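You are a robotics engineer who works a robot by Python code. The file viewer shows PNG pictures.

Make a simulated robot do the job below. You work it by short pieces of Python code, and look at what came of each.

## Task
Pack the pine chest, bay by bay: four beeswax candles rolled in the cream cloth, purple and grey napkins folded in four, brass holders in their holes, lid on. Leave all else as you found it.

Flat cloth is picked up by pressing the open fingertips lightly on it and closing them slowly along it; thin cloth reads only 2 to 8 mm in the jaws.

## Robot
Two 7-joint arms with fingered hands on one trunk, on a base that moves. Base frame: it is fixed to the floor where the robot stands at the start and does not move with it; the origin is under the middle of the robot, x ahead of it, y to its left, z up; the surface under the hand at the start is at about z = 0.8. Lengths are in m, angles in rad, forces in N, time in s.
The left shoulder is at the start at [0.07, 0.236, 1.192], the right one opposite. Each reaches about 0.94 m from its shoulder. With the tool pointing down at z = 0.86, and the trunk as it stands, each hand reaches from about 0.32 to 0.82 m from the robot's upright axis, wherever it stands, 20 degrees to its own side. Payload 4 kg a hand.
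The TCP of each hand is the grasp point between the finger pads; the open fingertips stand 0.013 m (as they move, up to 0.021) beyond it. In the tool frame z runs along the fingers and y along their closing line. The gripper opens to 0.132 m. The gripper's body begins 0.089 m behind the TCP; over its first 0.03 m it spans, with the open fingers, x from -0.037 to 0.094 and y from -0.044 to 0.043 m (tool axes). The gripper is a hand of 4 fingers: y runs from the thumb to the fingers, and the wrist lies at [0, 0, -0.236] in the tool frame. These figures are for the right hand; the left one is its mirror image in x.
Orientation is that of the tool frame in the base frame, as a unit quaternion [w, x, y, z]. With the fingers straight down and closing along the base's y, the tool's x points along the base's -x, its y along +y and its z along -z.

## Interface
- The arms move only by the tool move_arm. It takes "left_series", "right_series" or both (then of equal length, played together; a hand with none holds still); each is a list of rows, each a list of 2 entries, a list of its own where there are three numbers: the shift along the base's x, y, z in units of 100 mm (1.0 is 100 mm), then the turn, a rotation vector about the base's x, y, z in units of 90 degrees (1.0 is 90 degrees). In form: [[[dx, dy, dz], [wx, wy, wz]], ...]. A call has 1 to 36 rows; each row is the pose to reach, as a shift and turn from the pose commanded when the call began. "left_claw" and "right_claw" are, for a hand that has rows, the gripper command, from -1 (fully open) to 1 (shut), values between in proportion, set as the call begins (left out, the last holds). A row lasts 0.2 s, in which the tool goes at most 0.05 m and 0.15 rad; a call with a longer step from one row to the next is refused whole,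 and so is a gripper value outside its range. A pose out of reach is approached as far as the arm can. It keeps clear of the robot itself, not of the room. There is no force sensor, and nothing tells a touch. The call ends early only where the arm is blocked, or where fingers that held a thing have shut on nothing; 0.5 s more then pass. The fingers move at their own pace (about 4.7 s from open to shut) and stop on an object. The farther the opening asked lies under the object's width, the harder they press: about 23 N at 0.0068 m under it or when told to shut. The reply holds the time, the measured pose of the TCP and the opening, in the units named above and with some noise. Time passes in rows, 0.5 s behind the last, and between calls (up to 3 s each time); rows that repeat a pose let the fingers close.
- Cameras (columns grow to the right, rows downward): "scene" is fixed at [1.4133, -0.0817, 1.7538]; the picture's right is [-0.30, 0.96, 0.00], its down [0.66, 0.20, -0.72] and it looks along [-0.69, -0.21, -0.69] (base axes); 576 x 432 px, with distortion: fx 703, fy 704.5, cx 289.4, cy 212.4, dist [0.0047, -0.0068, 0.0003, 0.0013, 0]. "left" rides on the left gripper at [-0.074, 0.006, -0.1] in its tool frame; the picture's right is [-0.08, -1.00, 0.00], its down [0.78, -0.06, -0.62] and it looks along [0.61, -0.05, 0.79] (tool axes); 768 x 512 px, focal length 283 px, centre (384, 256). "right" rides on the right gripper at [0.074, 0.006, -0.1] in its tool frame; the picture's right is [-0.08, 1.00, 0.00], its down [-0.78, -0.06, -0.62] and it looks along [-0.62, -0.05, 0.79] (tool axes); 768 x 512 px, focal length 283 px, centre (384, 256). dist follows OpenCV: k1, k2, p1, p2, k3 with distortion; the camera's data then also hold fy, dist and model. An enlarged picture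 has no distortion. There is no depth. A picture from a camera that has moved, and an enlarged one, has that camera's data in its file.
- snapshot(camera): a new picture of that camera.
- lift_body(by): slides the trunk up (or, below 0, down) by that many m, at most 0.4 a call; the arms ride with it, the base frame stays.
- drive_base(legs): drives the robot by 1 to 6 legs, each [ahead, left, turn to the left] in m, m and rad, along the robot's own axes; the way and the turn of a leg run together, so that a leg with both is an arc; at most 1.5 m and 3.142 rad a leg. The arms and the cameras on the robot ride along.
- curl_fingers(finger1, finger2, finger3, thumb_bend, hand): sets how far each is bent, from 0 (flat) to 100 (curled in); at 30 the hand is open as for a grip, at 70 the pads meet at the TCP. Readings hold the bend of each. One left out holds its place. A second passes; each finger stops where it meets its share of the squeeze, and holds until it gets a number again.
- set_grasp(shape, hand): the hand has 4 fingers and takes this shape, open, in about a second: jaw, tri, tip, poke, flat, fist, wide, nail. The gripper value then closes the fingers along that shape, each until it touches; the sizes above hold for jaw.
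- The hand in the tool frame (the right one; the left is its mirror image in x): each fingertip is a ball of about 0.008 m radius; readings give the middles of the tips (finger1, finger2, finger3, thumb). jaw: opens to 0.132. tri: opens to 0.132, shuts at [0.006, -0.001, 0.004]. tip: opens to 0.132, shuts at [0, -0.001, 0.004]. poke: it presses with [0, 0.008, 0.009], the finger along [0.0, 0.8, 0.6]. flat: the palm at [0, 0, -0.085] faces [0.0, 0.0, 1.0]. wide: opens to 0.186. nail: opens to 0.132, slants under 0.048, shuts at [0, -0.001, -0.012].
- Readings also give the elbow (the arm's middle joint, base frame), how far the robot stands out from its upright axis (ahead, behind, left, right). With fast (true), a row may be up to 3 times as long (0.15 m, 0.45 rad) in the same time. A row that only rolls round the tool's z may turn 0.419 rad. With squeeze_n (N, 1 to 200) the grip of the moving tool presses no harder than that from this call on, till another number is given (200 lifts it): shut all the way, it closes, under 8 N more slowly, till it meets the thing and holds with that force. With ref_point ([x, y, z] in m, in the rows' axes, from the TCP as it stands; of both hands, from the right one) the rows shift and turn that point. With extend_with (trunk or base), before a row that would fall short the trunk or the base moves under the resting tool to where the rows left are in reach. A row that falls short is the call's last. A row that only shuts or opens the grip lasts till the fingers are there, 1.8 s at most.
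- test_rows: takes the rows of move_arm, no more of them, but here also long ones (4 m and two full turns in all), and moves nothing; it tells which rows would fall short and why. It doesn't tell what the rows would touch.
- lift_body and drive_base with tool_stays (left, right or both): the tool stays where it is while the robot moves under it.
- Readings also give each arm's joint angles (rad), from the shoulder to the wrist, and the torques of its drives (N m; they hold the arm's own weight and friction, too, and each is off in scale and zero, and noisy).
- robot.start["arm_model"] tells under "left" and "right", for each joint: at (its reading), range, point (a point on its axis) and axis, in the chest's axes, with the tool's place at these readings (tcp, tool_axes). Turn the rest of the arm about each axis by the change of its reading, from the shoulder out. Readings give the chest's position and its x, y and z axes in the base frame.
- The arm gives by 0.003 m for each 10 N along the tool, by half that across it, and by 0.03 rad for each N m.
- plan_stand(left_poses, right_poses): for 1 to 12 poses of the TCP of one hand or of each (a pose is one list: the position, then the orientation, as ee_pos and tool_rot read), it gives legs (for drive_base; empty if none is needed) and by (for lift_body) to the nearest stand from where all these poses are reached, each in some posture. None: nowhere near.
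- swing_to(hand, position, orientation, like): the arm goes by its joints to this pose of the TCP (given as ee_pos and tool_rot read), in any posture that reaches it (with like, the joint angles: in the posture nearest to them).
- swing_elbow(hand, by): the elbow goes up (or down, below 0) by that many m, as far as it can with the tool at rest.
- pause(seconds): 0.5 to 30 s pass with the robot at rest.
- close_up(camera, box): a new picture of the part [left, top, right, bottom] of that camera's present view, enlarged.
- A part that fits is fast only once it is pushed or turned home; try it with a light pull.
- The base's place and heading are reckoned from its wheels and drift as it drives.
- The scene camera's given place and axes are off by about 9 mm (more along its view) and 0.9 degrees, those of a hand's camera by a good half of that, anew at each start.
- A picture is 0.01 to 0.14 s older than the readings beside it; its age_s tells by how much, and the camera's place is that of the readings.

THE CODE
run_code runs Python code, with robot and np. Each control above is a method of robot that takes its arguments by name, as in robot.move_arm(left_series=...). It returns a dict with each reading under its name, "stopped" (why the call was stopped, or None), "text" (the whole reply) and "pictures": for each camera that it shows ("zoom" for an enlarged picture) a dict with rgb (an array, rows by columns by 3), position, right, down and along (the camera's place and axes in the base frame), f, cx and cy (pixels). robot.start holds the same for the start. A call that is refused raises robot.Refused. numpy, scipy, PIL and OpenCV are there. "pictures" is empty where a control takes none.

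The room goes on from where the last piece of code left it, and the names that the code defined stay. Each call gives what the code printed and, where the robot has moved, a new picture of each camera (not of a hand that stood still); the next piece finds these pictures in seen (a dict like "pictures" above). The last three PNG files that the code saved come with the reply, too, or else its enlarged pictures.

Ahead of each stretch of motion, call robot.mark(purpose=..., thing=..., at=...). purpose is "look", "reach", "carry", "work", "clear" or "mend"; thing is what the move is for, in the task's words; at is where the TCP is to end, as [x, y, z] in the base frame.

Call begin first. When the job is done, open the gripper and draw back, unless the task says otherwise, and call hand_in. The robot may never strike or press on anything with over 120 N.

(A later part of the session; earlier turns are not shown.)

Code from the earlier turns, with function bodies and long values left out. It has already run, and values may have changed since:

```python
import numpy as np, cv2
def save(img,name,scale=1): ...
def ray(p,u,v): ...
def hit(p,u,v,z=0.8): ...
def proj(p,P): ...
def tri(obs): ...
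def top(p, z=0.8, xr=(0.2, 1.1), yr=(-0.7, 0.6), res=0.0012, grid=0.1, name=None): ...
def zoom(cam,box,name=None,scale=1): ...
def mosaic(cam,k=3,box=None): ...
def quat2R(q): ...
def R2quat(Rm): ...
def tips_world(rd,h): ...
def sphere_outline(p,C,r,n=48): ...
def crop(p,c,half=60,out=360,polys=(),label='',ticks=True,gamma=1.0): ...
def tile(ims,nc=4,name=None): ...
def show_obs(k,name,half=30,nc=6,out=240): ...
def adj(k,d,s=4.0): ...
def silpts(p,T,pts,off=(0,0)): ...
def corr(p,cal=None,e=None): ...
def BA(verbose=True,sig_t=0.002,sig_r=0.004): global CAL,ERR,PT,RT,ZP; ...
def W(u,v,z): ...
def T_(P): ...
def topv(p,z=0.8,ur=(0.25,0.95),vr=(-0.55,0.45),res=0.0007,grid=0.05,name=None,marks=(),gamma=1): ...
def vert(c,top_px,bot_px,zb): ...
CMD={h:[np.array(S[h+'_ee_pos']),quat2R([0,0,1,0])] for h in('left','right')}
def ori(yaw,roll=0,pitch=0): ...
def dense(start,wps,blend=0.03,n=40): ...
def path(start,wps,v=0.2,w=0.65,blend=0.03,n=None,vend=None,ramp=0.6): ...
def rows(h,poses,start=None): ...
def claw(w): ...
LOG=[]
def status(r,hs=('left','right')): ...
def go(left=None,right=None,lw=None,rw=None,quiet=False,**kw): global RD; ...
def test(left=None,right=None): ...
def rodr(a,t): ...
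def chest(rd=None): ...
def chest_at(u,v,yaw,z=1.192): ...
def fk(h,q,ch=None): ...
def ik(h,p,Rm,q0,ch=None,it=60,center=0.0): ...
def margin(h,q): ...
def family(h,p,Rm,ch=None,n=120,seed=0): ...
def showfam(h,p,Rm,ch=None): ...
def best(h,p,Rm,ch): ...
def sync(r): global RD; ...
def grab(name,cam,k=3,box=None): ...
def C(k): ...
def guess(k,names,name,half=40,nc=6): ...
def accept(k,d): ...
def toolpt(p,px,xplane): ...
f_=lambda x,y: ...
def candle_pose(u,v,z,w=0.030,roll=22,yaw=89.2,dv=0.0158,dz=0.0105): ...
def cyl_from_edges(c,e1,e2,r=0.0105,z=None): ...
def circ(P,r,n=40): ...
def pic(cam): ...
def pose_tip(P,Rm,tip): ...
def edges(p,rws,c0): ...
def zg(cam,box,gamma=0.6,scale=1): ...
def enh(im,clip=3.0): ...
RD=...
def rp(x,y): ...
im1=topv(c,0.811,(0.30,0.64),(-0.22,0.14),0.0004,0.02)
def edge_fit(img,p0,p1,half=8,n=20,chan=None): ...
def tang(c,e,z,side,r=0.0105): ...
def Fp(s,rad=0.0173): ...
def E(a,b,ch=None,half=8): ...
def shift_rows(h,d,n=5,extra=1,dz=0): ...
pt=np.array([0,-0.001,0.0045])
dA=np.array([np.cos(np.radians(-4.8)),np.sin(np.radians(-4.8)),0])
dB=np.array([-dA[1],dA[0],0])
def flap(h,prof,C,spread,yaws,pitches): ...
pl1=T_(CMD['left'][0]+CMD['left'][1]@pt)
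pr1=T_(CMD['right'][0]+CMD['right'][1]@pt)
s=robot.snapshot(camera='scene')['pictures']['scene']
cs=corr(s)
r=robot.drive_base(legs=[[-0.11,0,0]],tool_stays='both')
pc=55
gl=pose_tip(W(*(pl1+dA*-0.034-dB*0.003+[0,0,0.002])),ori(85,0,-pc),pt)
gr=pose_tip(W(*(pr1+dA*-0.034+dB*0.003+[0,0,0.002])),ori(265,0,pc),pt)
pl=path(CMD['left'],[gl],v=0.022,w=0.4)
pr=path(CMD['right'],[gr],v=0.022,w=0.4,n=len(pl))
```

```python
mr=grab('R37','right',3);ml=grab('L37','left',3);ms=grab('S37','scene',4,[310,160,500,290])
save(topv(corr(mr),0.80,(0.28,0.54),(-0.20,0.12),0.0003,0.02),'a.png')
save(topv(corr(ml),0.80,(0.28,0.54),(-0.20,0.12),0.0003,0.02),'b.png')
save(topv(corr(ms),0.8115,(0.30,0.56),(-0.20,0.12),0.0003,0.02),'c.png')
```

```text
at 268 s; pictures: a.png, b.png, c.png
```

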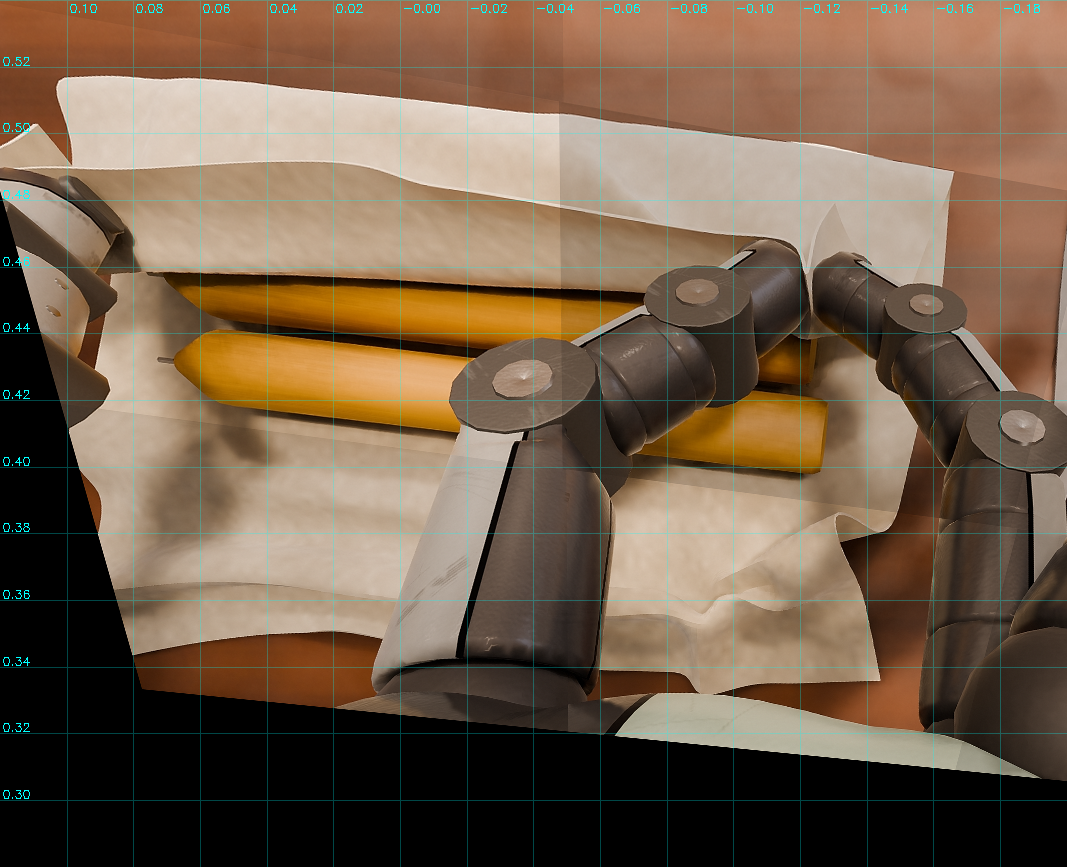

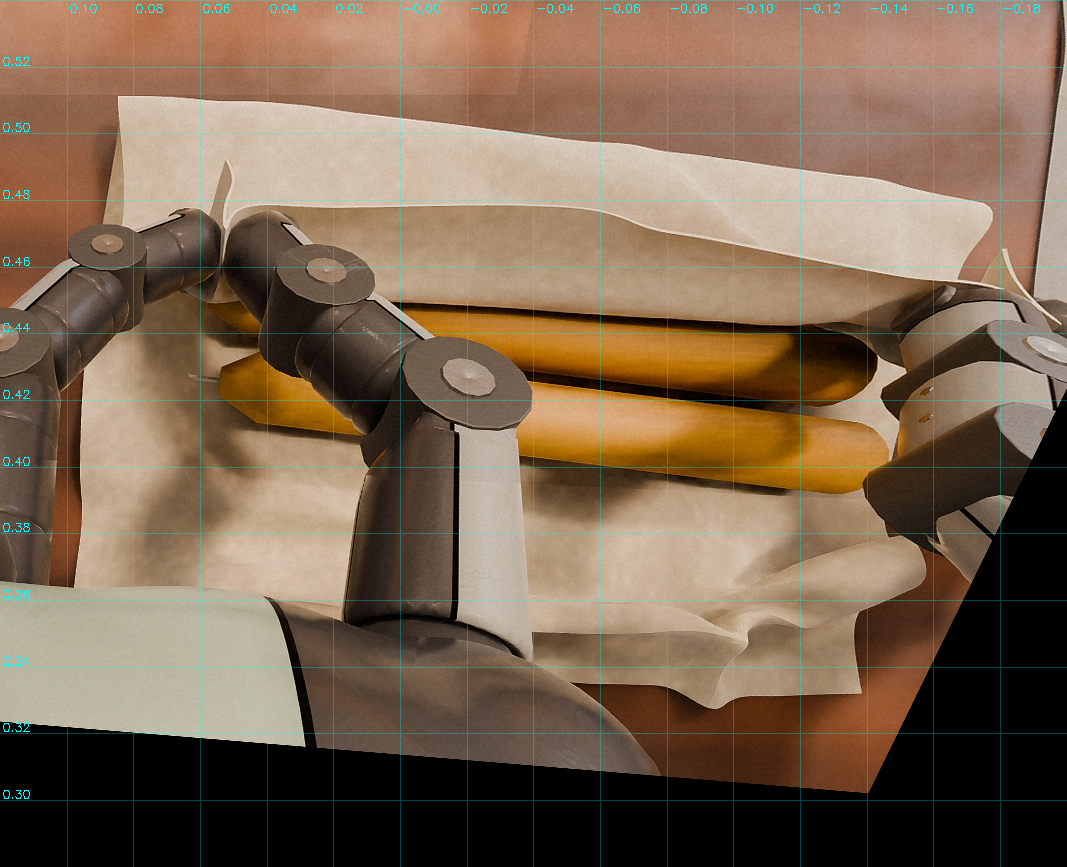

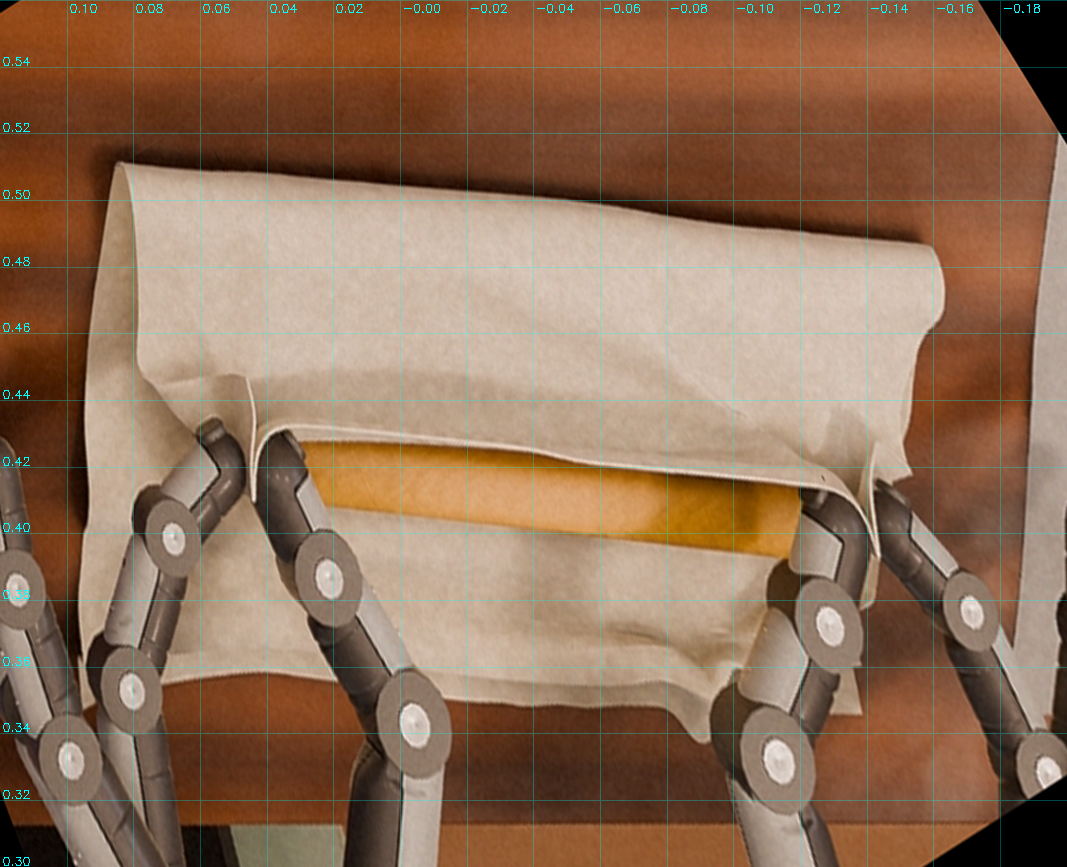

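```python
robot.mark(purpose='clear',thing='cream cloth',at=list(map(float,CMD['right'][0])))
def mv(h,d): return (CMD[h][0]+W(*d),CMD[h][1])
go(left=[mv('left',(-0.004,0.004,-0.002))],right=[mv('right',(-0.004,-0.004,-0.002))],lw=0.021,rw=0.021,quiet=True)
print(RD['left_width'],RD['right_width'])
RLn=ori(95,2,-27);RRn=ori(268,2,27)
hl=pose_tip(W(0.348,0.077,0.835),RLn,pt);hr=pose_tip(W(0.343,-0.119,0.835),RRn,pt)
pl=path(CMD['left'],[(mv('left',(-0.04,0.003,-0.001))[0],CMD['left'][1],0.02),hl],v=0.07)
pr=path(CMD['right'],[(mv('right',(-0.04,0.003,-0.001))[0],CMD['right'][1],0.02),hr],v=0.07,n=len(pl))
robot.mark(purpose='reach',thing='cream cloth',at=list(map(float,hr[0])))
go(left=pl,right=pr)
save(zg('scene',[310,170,490,300],0.9,1.5),'a.png')
```

```text
0.0232 0.0208
left uvz [0.4055 0.0656 0.8424] err mm [ 59.6 -12.1   3.4] deg [ -2.1 -28.2 -10.4] w 0.0232 bend [1.0, 64.0, 1.0, 63.0] q [ 1.65  0.11 -2.2   2.15 -1.46 -1.17 -1.  ]
right uvz [ 0.4088 -0.1295  0.8433] err mm [67.9 -9.7  4.3] deg [  0.2 -27.6  -2.6] w 0.0208 bend [1.0, 63.0, 1.0, 63.0] q [ 1.86 -0.14 -2.56  2.25 -1.47 -0.93 -0.35]
t 271.5 stopped None base [-0.1095, 0.0254, -0.226] chest z 1.1925
at 271 s; pictures: scene, right, left, a.png
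```

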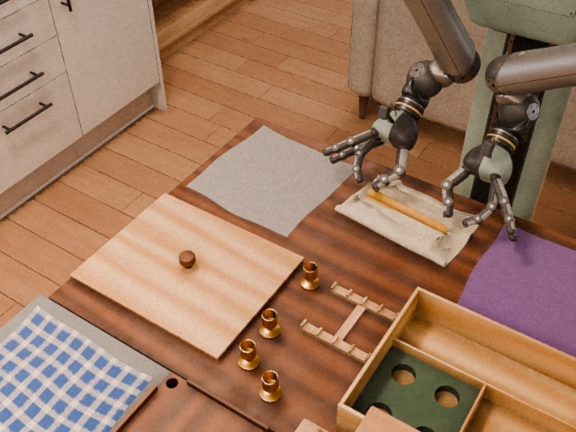

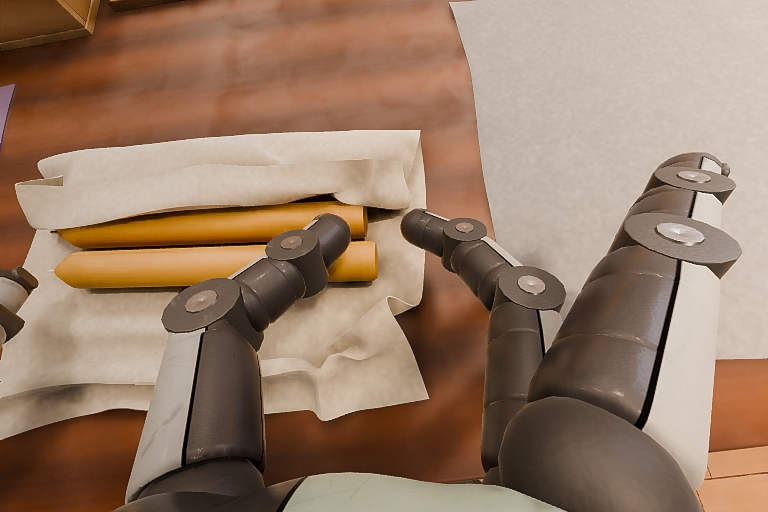

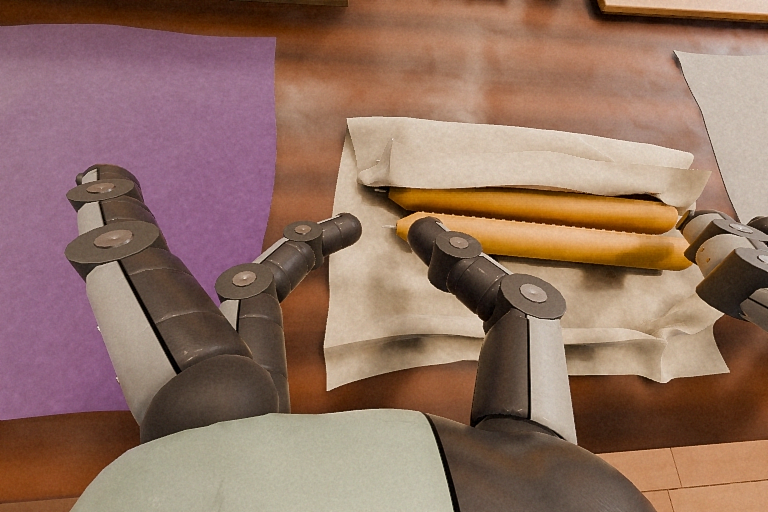

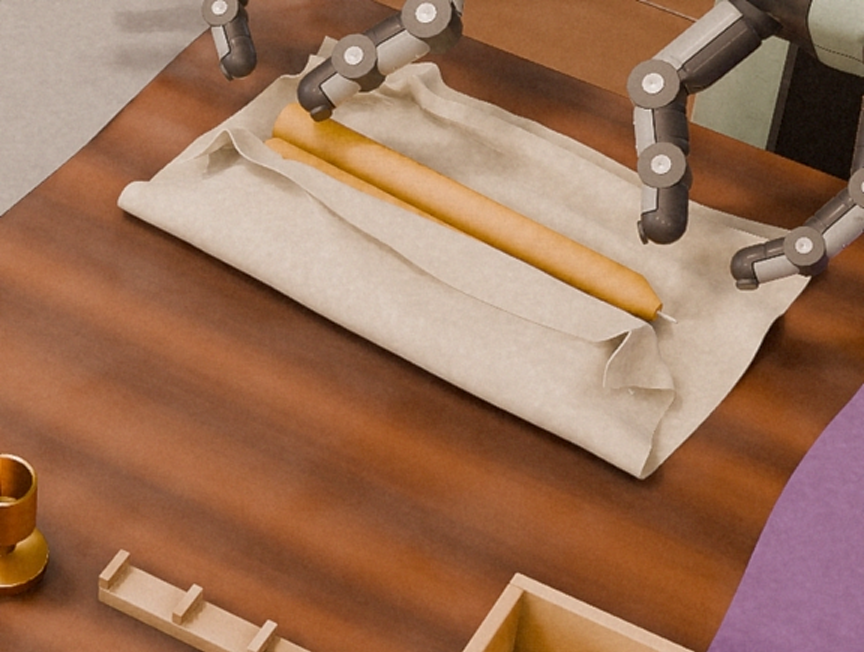

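```python
print(RD['text'][-600:])
sync(RD)
mr=grab('R38','right',3);ml=grab('L38','left',3);ms=grab('S38','scene',6,[325,170,485,275])
save(enh(mr['rgb'][300:1300,0:1400],2),'a.png',0.9)
save(enh(ml['rgb'][280:1200,900:2304],2),'b.png',0.9)
save(enh(ms['rgb'],2),'c.png',1.3)
```

```text
, -1.27, -0.34, -0.1]
right_elbow: [0.2491, -0.2302, 1.2659]
right hand out of reach, approached as far as the arm can: row 4 (row 4: joint 3, 5 at its end (1 is at the shoulder); short by 0.015 m and 0.017 rad)
left joints allow a turn about the tool's z of: [0.0, -4.014]
right joints allow a turn about the tool's z of: [3.316, -2.618]
trunk travel left (down, up): [-0.672, 0.268]
robot x, y, heading: [-0.1095, 0.0254, -0.226]
stands out: [0.55, 0.29, 0.33, 0.3]
chest position: [-0.1039, 0.0237, 1.1925]
chest axes: [[0.9748, -0.2229, -0.0035], [0.2229, 0.9748, 0.0006], [0.0033, -0.0013, 1.0]]
at 271 s; pictures: a.png, b.png, c.png
```

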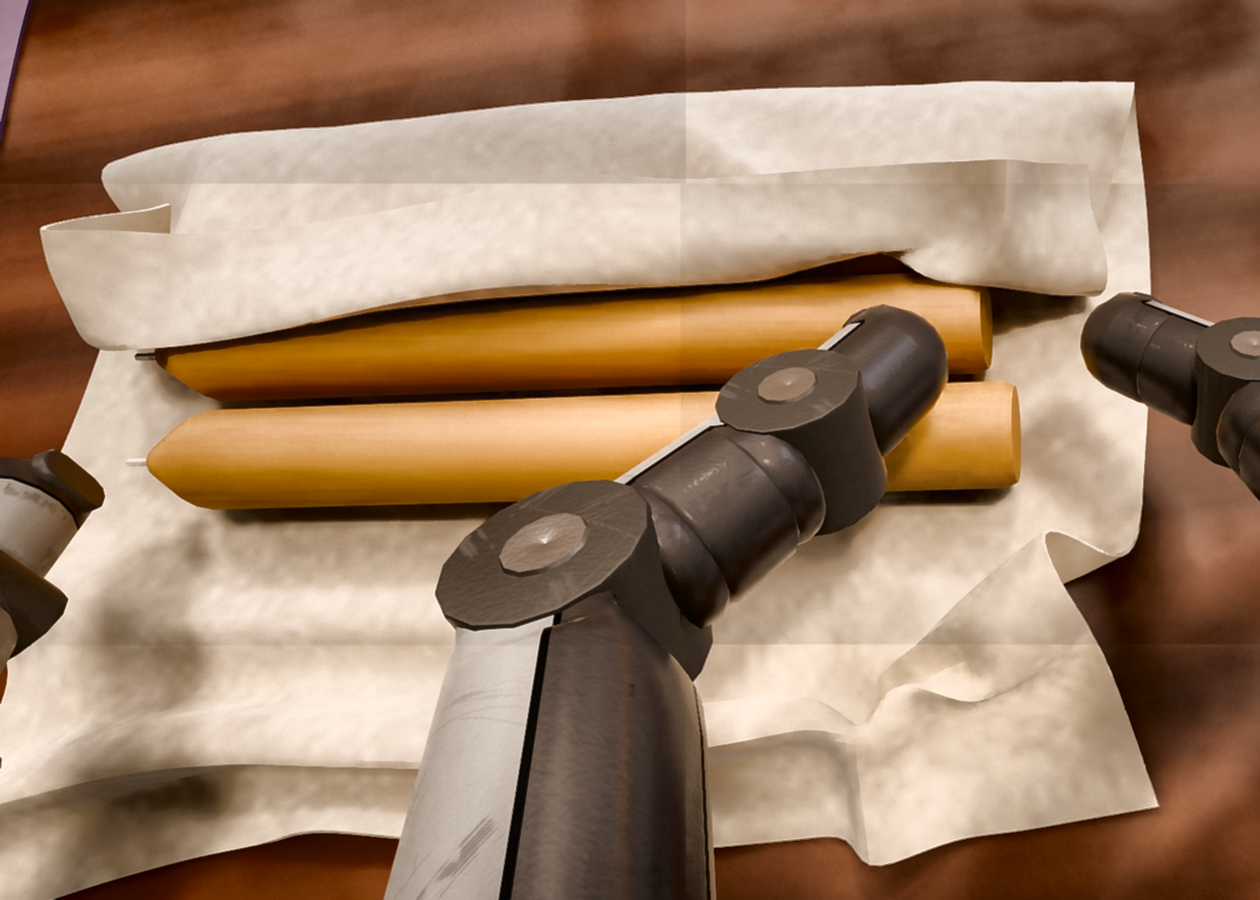

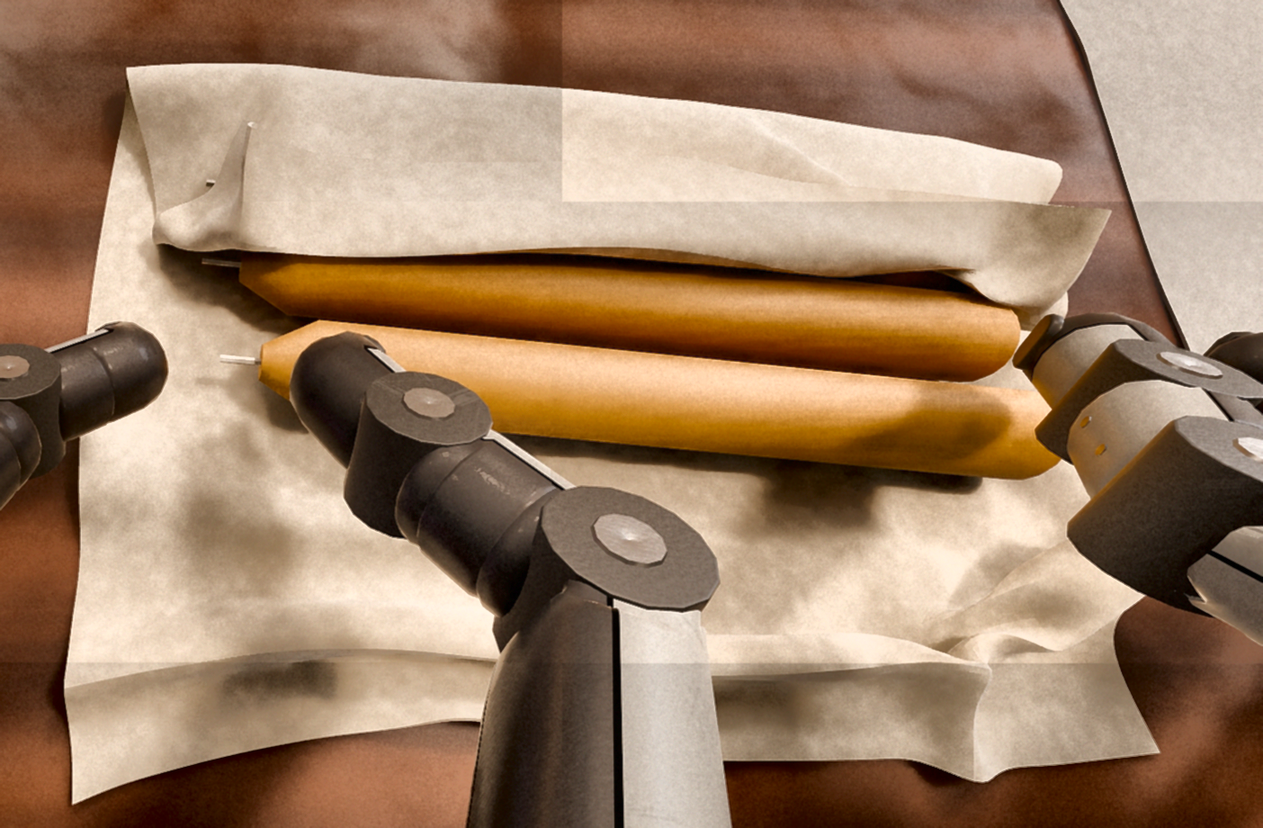

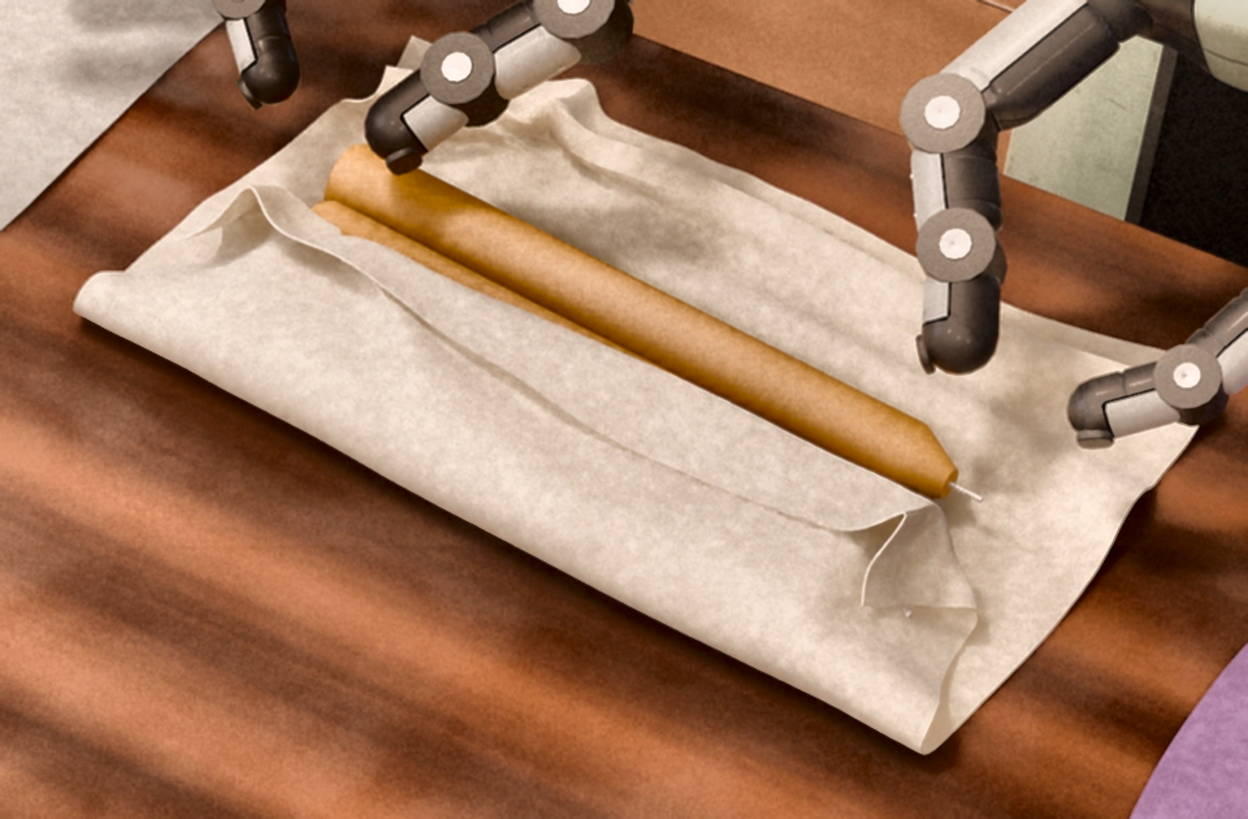

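```python
cs=corr(ms);cr=corr(mr);cl=corr(ml)
S=lambda x,y:(cs,x/1.3,y/1.3)
Rr=lambda x,y:(cr,x/0.9,y/0.9+300)
Ll=lambda x,y:(cl,x/0.9+900,y/0.9+280)
for nm,ob in {'tentL':[S(905,513),Rr(42,227),Ll(252,125)],'tentR':[S(250,187),Rr(1008,159),Ll(1110,210)],'cornerL':[S(863,605),Rr(170,205)],'NRcorner':[Rr(1158,807),Ll(1158,753)],'wick1':[S(981,498),Rr(126,462),Ll(220,358)]}.items():
    X,res=tri(ob);print(nm,T_(X),np.round(res,4))
for z in(0.824,0.828,0.832):
    print(z,[tuple(T_(hit(*S(*p),z))[:2].round(3)) for p in[(385,292),(520,392),(680,470),(840,530)]])
    print('  R edge',[tuple(T_(hit(*Rr(*p),z))[:2].round(3)) for p in[(850,170),(690,180),(420,200),(250,228)]])
    print('  R nose',[tuple(T_(hit(*Rr(*p),z))[:2].round(3)) for p in[(850,258),(700,285),(480,292),(250,335)]])
    print('  L nose',[tuple(T_(hit(*Ll(*p),z))[:2].round(3)) for p in[(900,272),(750,265),(580,248),(350,255)]])
print('NL',T_(hit(*Ll(73,803),0.80)))
save(topv(cs,0.826,(0.34,0.54),(-0.20,0.12),0.0003,0.02),'c.png')
```

```text
tentL [0.468  0.0556 0.8357] [0.0012 0.0019 0.0018]
tentR [ 0.4488 -0.1325  0.8356] [0.0006 0.0029 0.003 ]
cornerL [0.4846 0.0537 0.8187] [0.0012 0.0012]
NRcorner [ 0.3334 -0.1435  0.7953] [0.0019 0.0019]
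wick1 [0.4275 0.0622 0.8101] [0.0014 0.0021 0.0022]
0.824 [(np.float64(0.453), np.float64(-0.091)), (np.float64(0.467), np.float64(-0.046)), (np.float64(0.471), np.float64(-0.001)), (np.float64(0.468), np.float64(0.041))]
  R edge [(np.float64(0.464), np.float64(-0.101)), (np.float64(0.467), np.float64(-0.068)), (np.float64(0.472), np.float64(-0.01)), (np.float64(0.472), np.float64(0.026))]
  R nose [(np.float64(0.444), np.float64(-0.099)), (np.float64(0.443), np.float64(-0.07)), (np.float64(0.449), np.float64(-0.025)), (np.float64(0.447), np.float64(0.022))]
  L nose [(np.float64(0.437), np.float64(-0.088)), (np.float64(0.44), np.float64(-0.053)), (np.float64(0.444), np.float64(-0.015)), (np.float64(0.443), np.float64(0.036))]
0.828 [(np.float64(0.457), np.float64(-0.089)), (np.float64(0.471), np.float64(-0.044)), (np.float64(0.475), np.float64(0.001)), (np.float64(0.472), np.float64(0.042))]
  R edge [(np.float64(0.461), np.float64(-0.102)), (np.float64(0.464), np.float64(-0.07)), (np.float64(0.469), np.float64(-0.014)), (np.float64(0.468), np.float64(0.021))]
  R nose [(np.float64(0.442), np.float64(-0.101)), (np.float64(0.441), np.float64(-0.072)), (np.float64(0.446), np.float64(-0.028)), (np.float64(0.444), np.float64(0.017))]
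  L nose [(np.float64(0.435), np.float64(-0.084)), (np.float64(0.437), np.float64(-0.049)), (np.float64(0.442), np.float64(-0.012)), (np.float64(0.441), np.float64(0.037))]
0.832 [(np.float64(0.461), np.float64(-0.087)), (np.float64(0.475), np.float64(-0.043)), (np.float64(0.478), np.float64(0.002)), (np.float64(0.476), np.float64(0.043))]
  R edge [(np.float64(0.458), np.float64(-0.103)), (np.float64(0.461), np.float64(-0.072)), (np.float64(0.466), np.float64(-0.018)), (np.float64(0.465), np.float64(0.016))]
  R nose [(np.float64(0.439), np.float64(-0.102)), (np.float64(0.438), np.float64(-0.074)), (np.float64(0.444), np.float64(-0.032)), (np.float64(0.442), np.float64(0.012))]
  L nose [(np.float64(0.433), np.float64(-0.079)), (np.float64(0.435), np.float64(-0.046)), (np.float64(0.439), np.float64(-0.01)), (np.float64(0.438), np.float64(0.038))]
NL [0.3368 0.0964 0.8   ]
at 271 s; pictures: c.png
```

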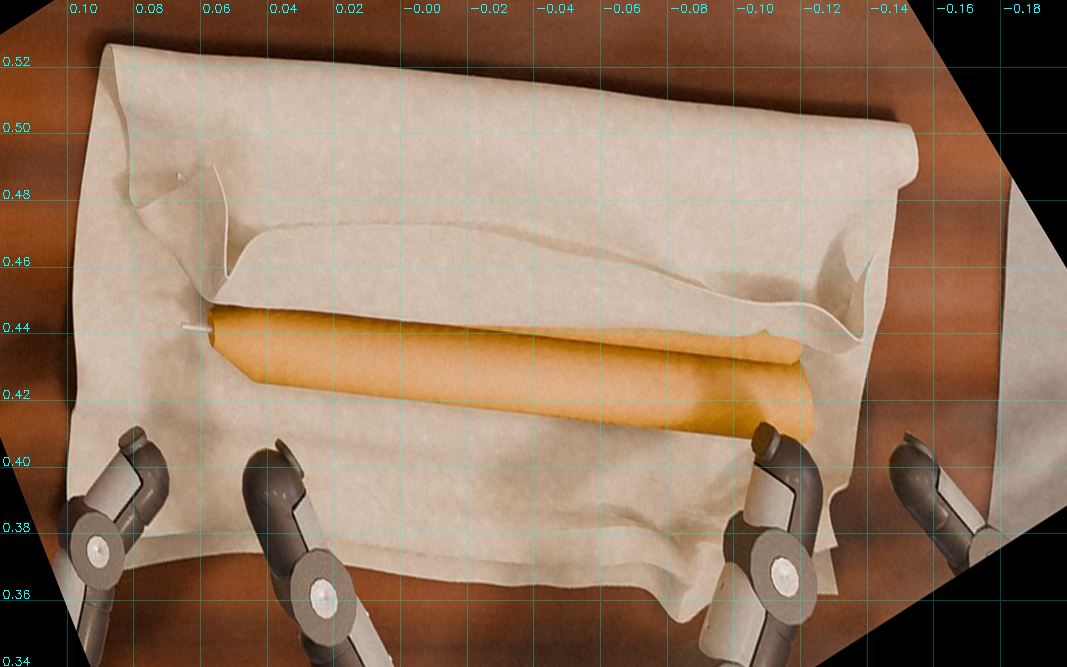

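```python
RS=ori(173.5,2)
th=np.array([0,-0.0155,0.0033])
TL=np.array([0.496,0.023,0.8315]);TR=np.array([0.4825,-0.105,0.8325])
hl=pose_tip(W(*(TL+[0,0,0.018])),RS,th);hr=pose_tip(W(*(TR+[0,0,0.018])),RS,th)
pl=path(CMD['left'],[(W(0.44,0.06,0.865),ori(110,0,-22),0.03),hl],v=0.12,w=0.7)
pr=path(CMD['right'],[(W(0.435,-0.13,0.865),ori(245,0,22),0.03),hr],v=0.12,w=0.7,n=len(pl))
print(len(pl));r=test(left=pl,right=pr)
save(im1,'a.png',0.1)
```

```text
17
right hand would fall short: row 2 (row 2: the arm would meet the other arm; short by 0.003 m and 0.07 rad; another posture of the arm reaches the last pose; with extend_with the robot looks for a place from which the rows are in reach)
left fingertips at the last pose, as now bent (base frame): [[0.384, -0.047, 0.868], [0.451, -0.1, 0.849], [0.366, -0.09, 0.869], [0.487, -0.115, 0.849]]
right fingertips at the last pose, as now bent (base frame): [[0.318, -0.21, 0.869], [0.402, -0.22, 0.849], [0.335, -0.168, 0.869], [0.439, -0.235, 0.849]]
at 271 s; pictures: scene, a.png
```

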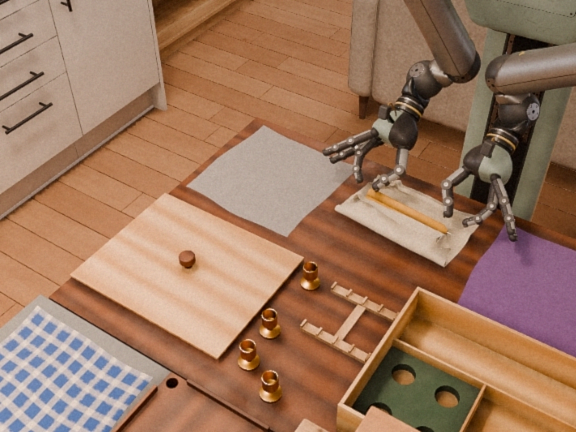

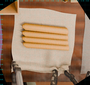

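```python
for k,(a,b) in enumerate([((0.43,0.068,0.865),(0.43,-0.135,0.865)),((0.425,0.07,0.87),(0.425,-0.14,0.87))]):
    pl=path(CMD['left'],[(W(*a),ori(88,0,-30),0.02),(W(0.465,0.05,0.865),ori(125,0,-8),0.02),hl],v=0.12,w=0.7)
    pr=path(CMD['right'],[(W(*b),ori(263,0,30),0.02),(W(0.455,-0.125,0.865),ori(225,0,8),0.02),hr],v=0.12,w=0.7,n=len(pl))
    print(len(pl));r=test(left=pl,right=pr)
    if 'every row' in r['text']: break
save(im1,'a.png',0.1)
```

```text
18
every row is in reach
left fingertips at the last pose, as now bent (base frame): [[0.384, -0.047, 0.868], [0.451, -0.1, 0.849], [0.366, -0.09, 0.869], [0.487, -0.115, 0.849]]
right fingertips at the last pose, as now bent (base frame): [[0.318, -0.21, 0.869], [0.402, -0.22, 0.849], [0.335, -0.168, 0.869], [0.439, -0.235, 0.849]]
at 271 s; pictures: scene, a.png
```

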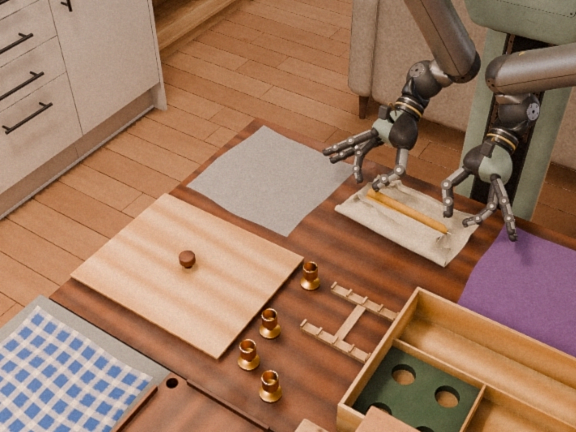

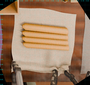

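```python
robot.mark(purpose='mend',thing='cream cloth',at=list(map(float,hr[0])))
go(left=pl,right=pr,lw=0.013,rw=0.013)
print(T_(tips_world(RD,'left')),T_(tips_world(RD,'right')))
mr=grab('R39','right',3);ml=grab('L39','left',3)
save(enh(mr['rgb'][0:1100,600:1800],2),'a.png',0.8)
save(enh(ml['rgb'][0:1100,500:1700],2),'b.png',0.8)
save(zg('scene',[310,170,490,300],0.9,1.2),'c.png')
```

```text
left uvz [0.48   0.0261 0.8528] err mm [-0.7  1.4 -0.5] deg [-0.1  0.3  0.1] w 0.0136 bend [0.0, 66.0, 2.0, 66.0] q [ 1.74  0.01 -1.98  1.15 -1.28  0.35 -0.59]
right uvz [ 0.4667 -0.1032  0.8543] err mm [-0.5  0.1 -0. ] deg [ 0.1 -0.   0.1] w 0.0128 bend [5.0, 66.0, 1.0, 66.0] q [ 1.78  0.39 -1.98  1.5  -1.26  0.24 -0.29]
t 276.3 stopped None base [-0.1095, 0.0254, -0.226] chest z 1.1925
[[0.3807 0.0613 0.8684]
 [0.4665 0.0274 0.8487]
 [0.3779 0.0141 0.8665]
 [0.4957 0.0246 0.8495]] [[ 0.3671 -0.115   0.8664]
 [ 0.4521 -0.1013  0.8495]
 [ 0.3684 -0.0688  0.8698]
 [ 0.4843 -0.1053  0.8504]]
at 276 s; pictures: scene, right, left, a.png, b.png, c.png
```

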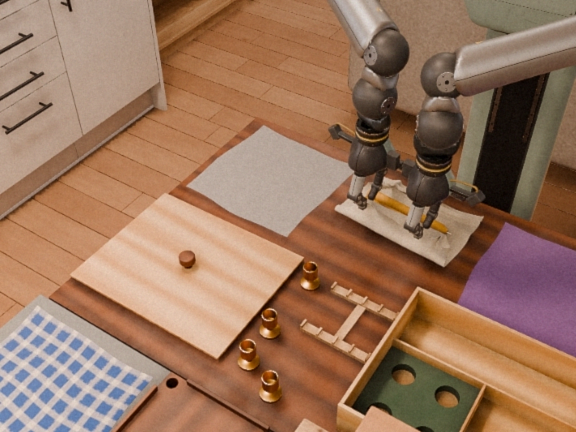

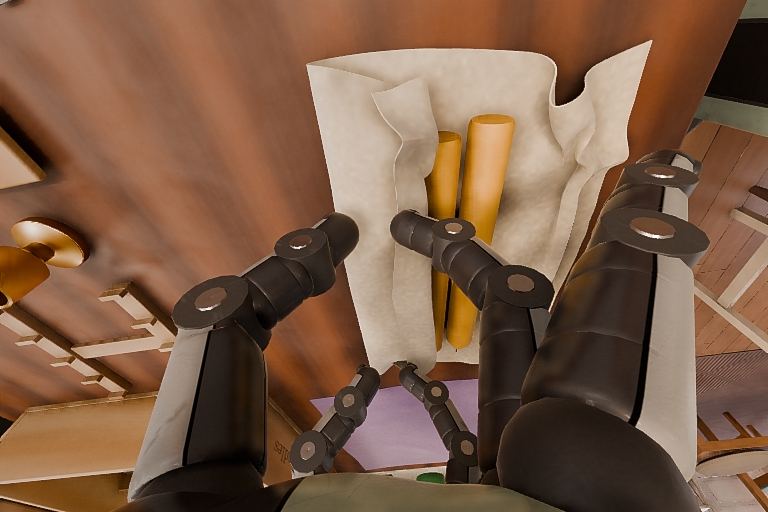

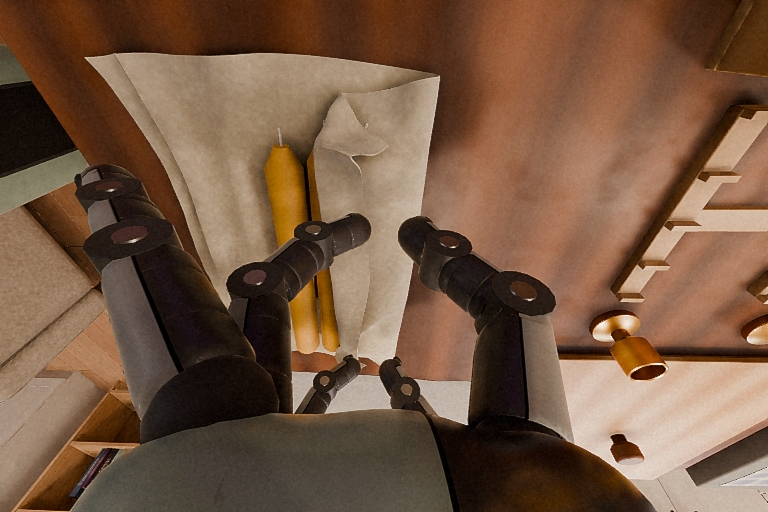

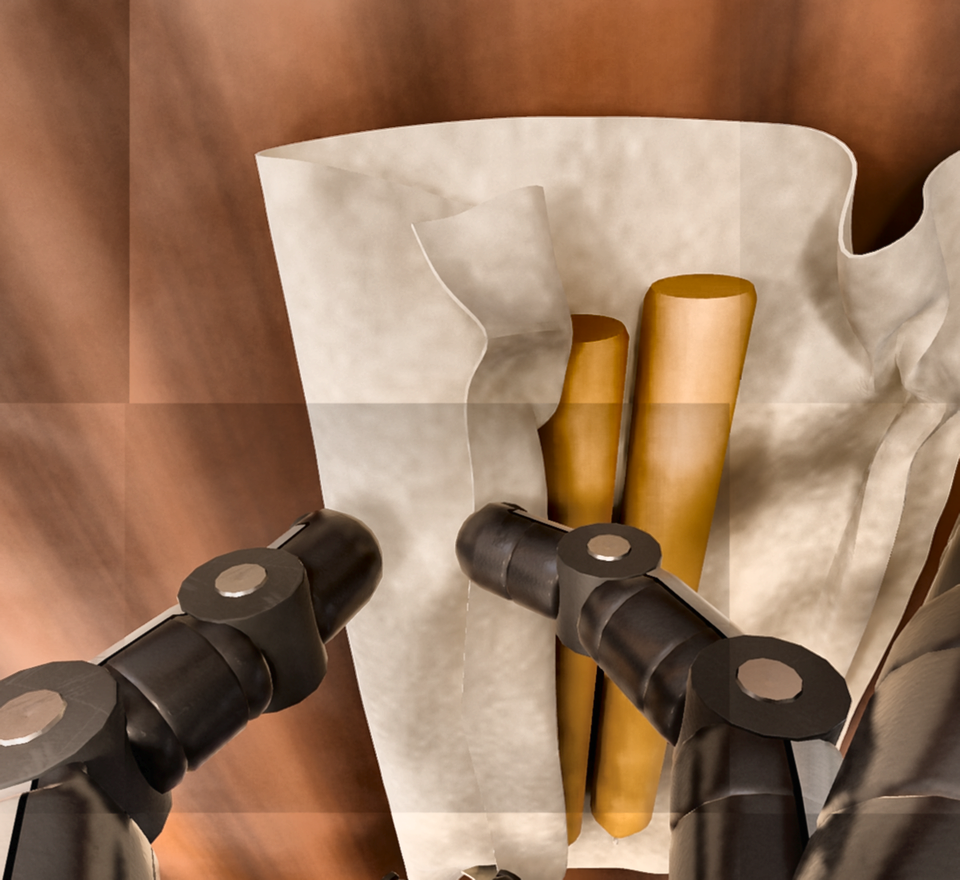

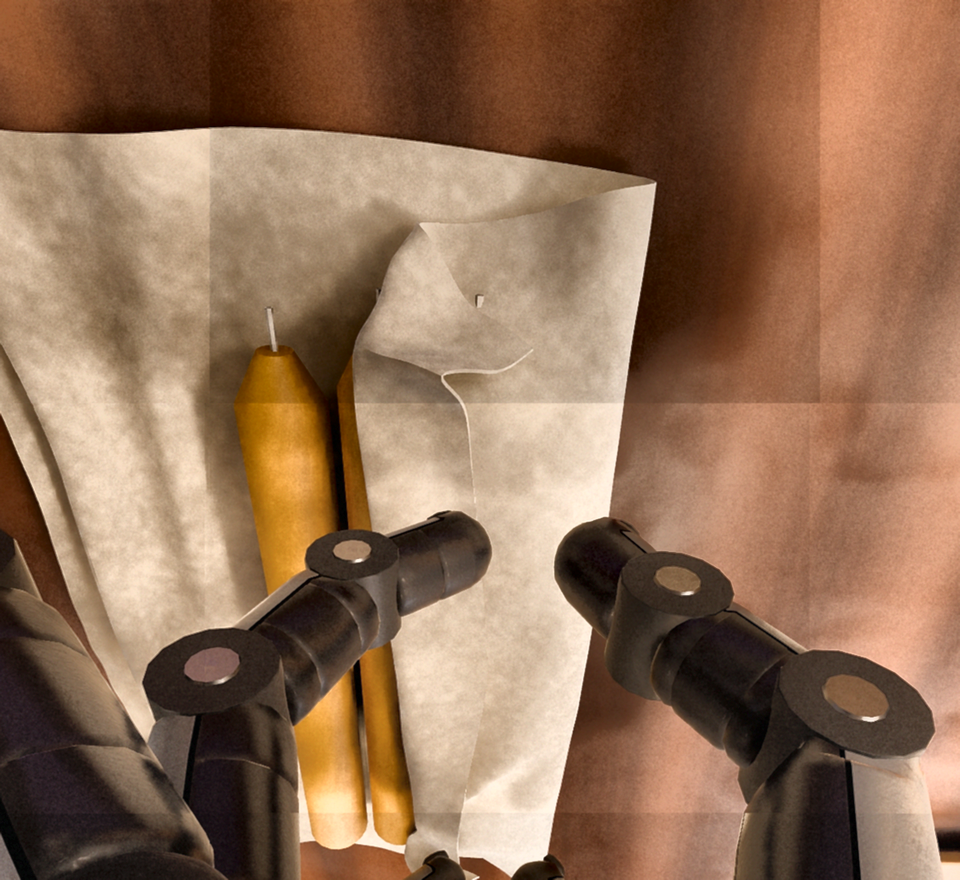

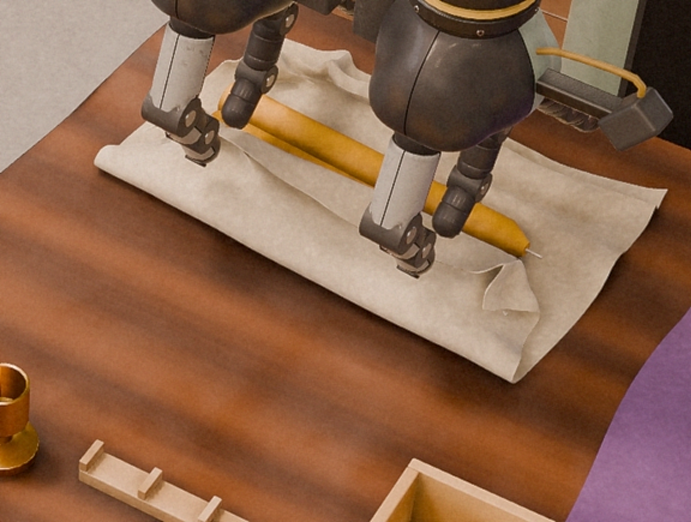

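```python
cr=corr(mr);cl=corr(ml)
Lp=lambda x,y,z:T_(hit(cl,x/0.8+500,y/0.8,z)).round(4)
Rp=lambda x,y,z:T_(hit(cr,x/0.8+600,y/0.8,z)).round(4)
print('wicks',Lp(269,308,0.811),Lp(378,291,0.811),Lp(480,297,0.811))
print('L edge',Lp(468,430,0.825),Lp(474,490,0.825),'fold',Lp(626,400,0.811),Lp(613,500,0.811),'c1 near',Lp(236,410,0.811),Lp(262,580,0.811))
print('butts',Rp(703,286,0.8115),Rp(590,328,0.8115))
print('R edge',Rp(468,410,0.83),Rp(472,490,0.828),'fold',Rp(306,400,0.811),Rp(322,500,0.811),'c1 near',Rp(738,400,0.811),Rp(705,560,0.811))
save(im1,'a.png',0.1)
```

```text
wicks [0.4267 0.0644 0.811 ] [0.4504 0.0671 0.811 ] [0.4715 0.0654 0.811 ]
L edge [0.4684 0.0425 0.825 ] [0.4686 0.0284 0.825 ] fold [0.5028 0.0429 0.811 ] [0.5011 0.0177 0.811 ] c1 near [0.413  0.0426 0.811 ] [ 0.4059 -0.0054  0.811 ]
butts [ 0.4053 -0.129   0.8115] [ 0.4275 -0.1254  0.8115]
R edge [ 0.4543 -0.1209  0.83  ] [ 0.4562 -0.1032  0.828 ] fold [ 0.4877 -0.1222  0.811 ] [ 0.4913 -0.0987  0.811 ] c1 near [ 0.3964 -0.1039  0.811 ] [ 0.4013 -0.0625  0.811 ]
at 276 s; pictures: a.png
```

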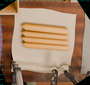

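```python
d=np.array([np.cos(np.radians(-6.5)),np.sin(np.radians(-6.5)),0])
def stroke(T,cands,zax,w0,w1,yaw=173.5,R=0.0215):
    out=[];n=int(np.ceil((w1-w0)/0.0056))
    for i in range(n+2):
        w=min(w0+0.0056*i,w1);thb=np.array([0,-(w/2+0.0092),0.0032]);L=w+0.0165
        uf=T[0]-L*0.994
        zf=zax+max(np.sqrt(max(R*R-(uf-c)**2,0.0165**2)) for c in cands)
        roll=np.degrees(np.arcsin((zf-T[2]+0.0018)/L))
        out.append(pose_tip(W(*T),ori(yaw,roll),thb))
    return out
TL=np.array([0.4935,0.024,0.8312]);TR=np.array([0.483,-0.105,0.8322])
sl=stroke(TL,[0.4222,0.4455,0.467],0.8105,0.0133,0.066);sr=stroke(TR,[0.4083,0.430,0.454],0.8115,0.0133,0.066)
robot.mark(purpose='mend',thing='cream cloth',at=list(map(float,sr[-1][0])))
pl=path(CMD['left'],[sl[0]],v=0.04);pr=path(CMD['right'],[sr[0]],v=0.04,n=len(pl))
go(left=pl,right=pr)
print(T_(tips_world(RD,'left'))[[1,3]],T_(tips_world(RD,'right'))[[1,3]])
tile([zg('left',[230,60,530,300],0.8),zg('right',[250,60,550,300],0.8)],2,'a.png')
```

```text
left uvz [0.4775 0.0272 0.8347] err mm [-0.5  1.4 -1. ] deg [-0.2 -0.1  0.1] w 0.0136 bend [0.0, 66.0, 2.0, 66.0] q [ 1.79 -0.05 -2.18  1.15 -1.12  0.51 -0.51]
right uvz [ 0.4669 -0.1032  0.8365] err mm [-0.7  0.1 -0.3] deg [ 0.  -0.   0.1] w 0.0128 bend [5.0, 66.0, 1.0, 66.0] q [ 1.74  0.36 -1.99  1.43 -1.26  0.28 -0.34]
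t 278.1 stopped None base [-0.1095, 0.0254, -0.226] chest z 1.1925
[[0.4639 0.0285 0.8311]
 [0.4931 0.0257 0.8308]] [[ 0.452  -0.1013  0.8325]
 [ 0.4843 -0.1053  0.8317]]
at 278 s; pictures: scene, right, left, a.png
```

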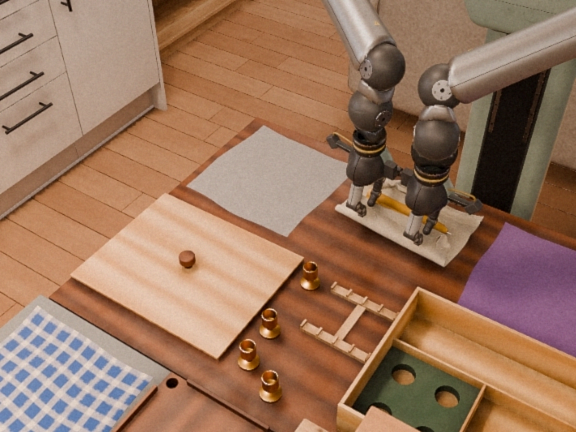

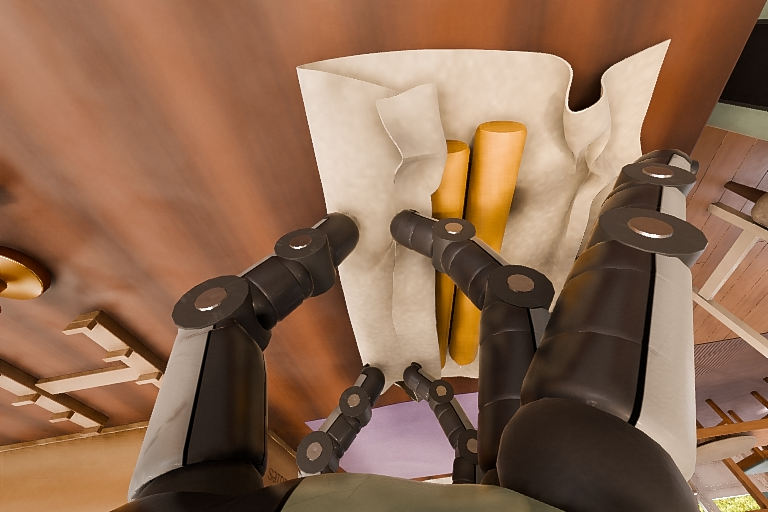

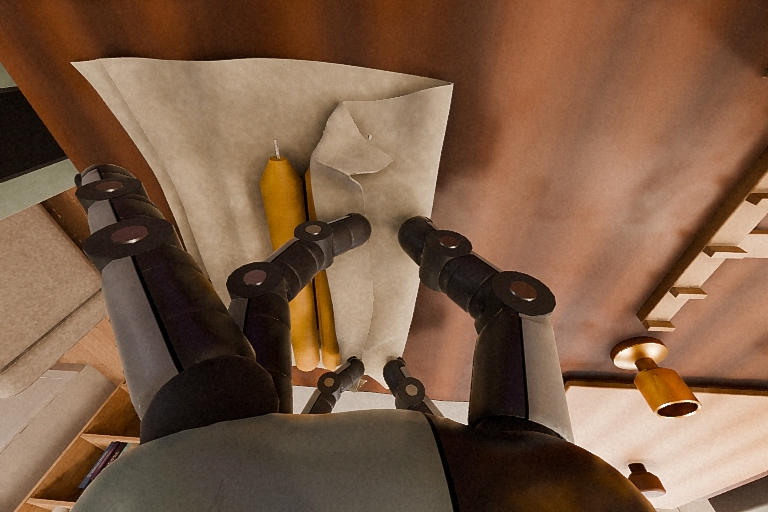

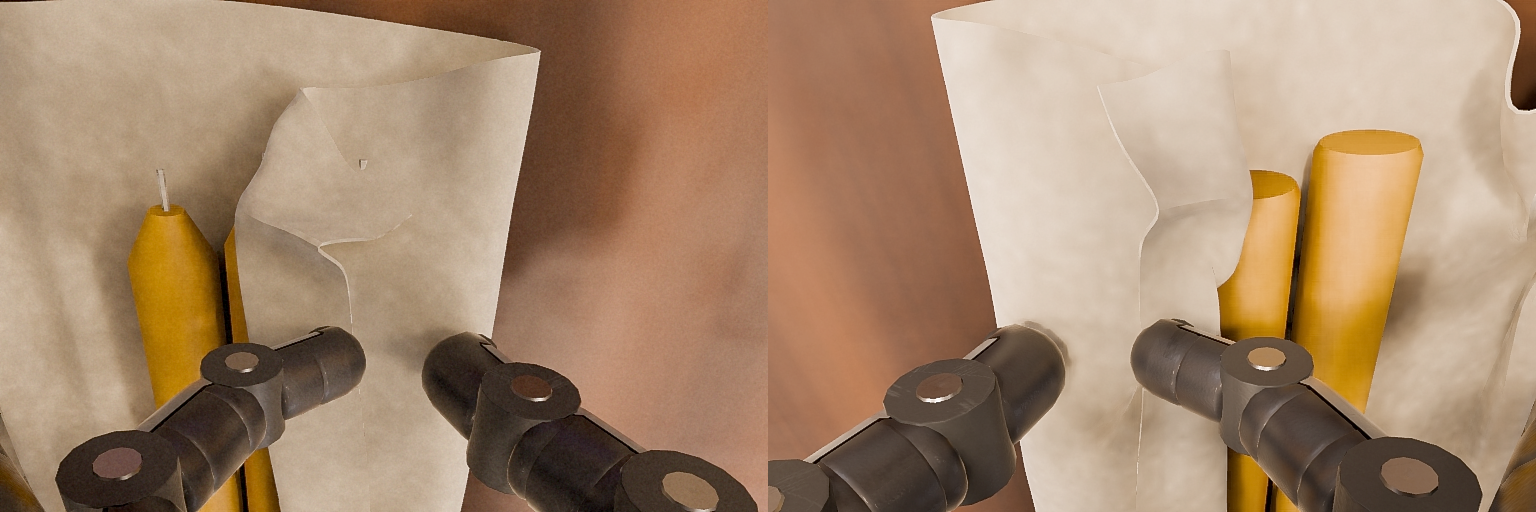

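```python
DZ=np.array([0,0,-0.0022])
go(left=[(sl[0][0]+DZ,sl[0][1])],right=[(sr[0][0]+DZ,sr[0][1])])
print(T_(tips_world(RD,'left'))[[1,3]],T_(tips_world(RD,'right'))[[1,3]])
for r in LOG[-3:]: print(np.round(r['left_joint torques'],2),np.round(r['right_joint torques'],2))
tile([zg('left',[280,160,480,290],0.8),zg('right',[280,160,480,290],0.8)],2,'a.png')
```

```text
left uvz [0.4774 0.0265 0.8336] err mm [-0.7  0.8  0.1] deg [-0.2 -0.1  0.1] w 0.0136 bend [0.0, 66.0, 2.0, 66.0] q [ 1.78 -0.05 -2.18  1.14 -1.12  0.51 -0.51]
right uvz [ 0.4671 -0.1028  0.8353] err mm [-0.5  0.4  0.7] deg [ 0.  -0.   0.1] w 0.0132 bend [5.0, 67.0, 1.0, 66.0] q [ 1.74  0.36 -1.99  1.42 -1.26  0.28 -0.34]
t 278.6 stopped None base [-0.1095, 0.0254, -0.226] chest z 1.1926
[[0.4637 0.0278 0.83  ]
 [0.493  0.0251 0.8297]] [[ 0.4522 -0.101   0.8313]
 [ 0.4845 -0.105   0.8305]]
[25.17  0.62  6.22 -2.3  -0.03  0.02  0.07] [21.98  0.09  8.48 -1.16 -0.05  0.08 -0.03]
[24.46  1.34  5.74 -3.41 -0.01 -0.05  0.11] [21.58  0.01  7.98 -1.19 -0.09  0.2  -0.04]
[23.24  0.23  4.79 -3.5   0.02  0.1   0.04] [20.61 -0.17  7.44 -1.5  -0.02  0.05 -0.05]
at 280 s; pictures: scene, a.png
```

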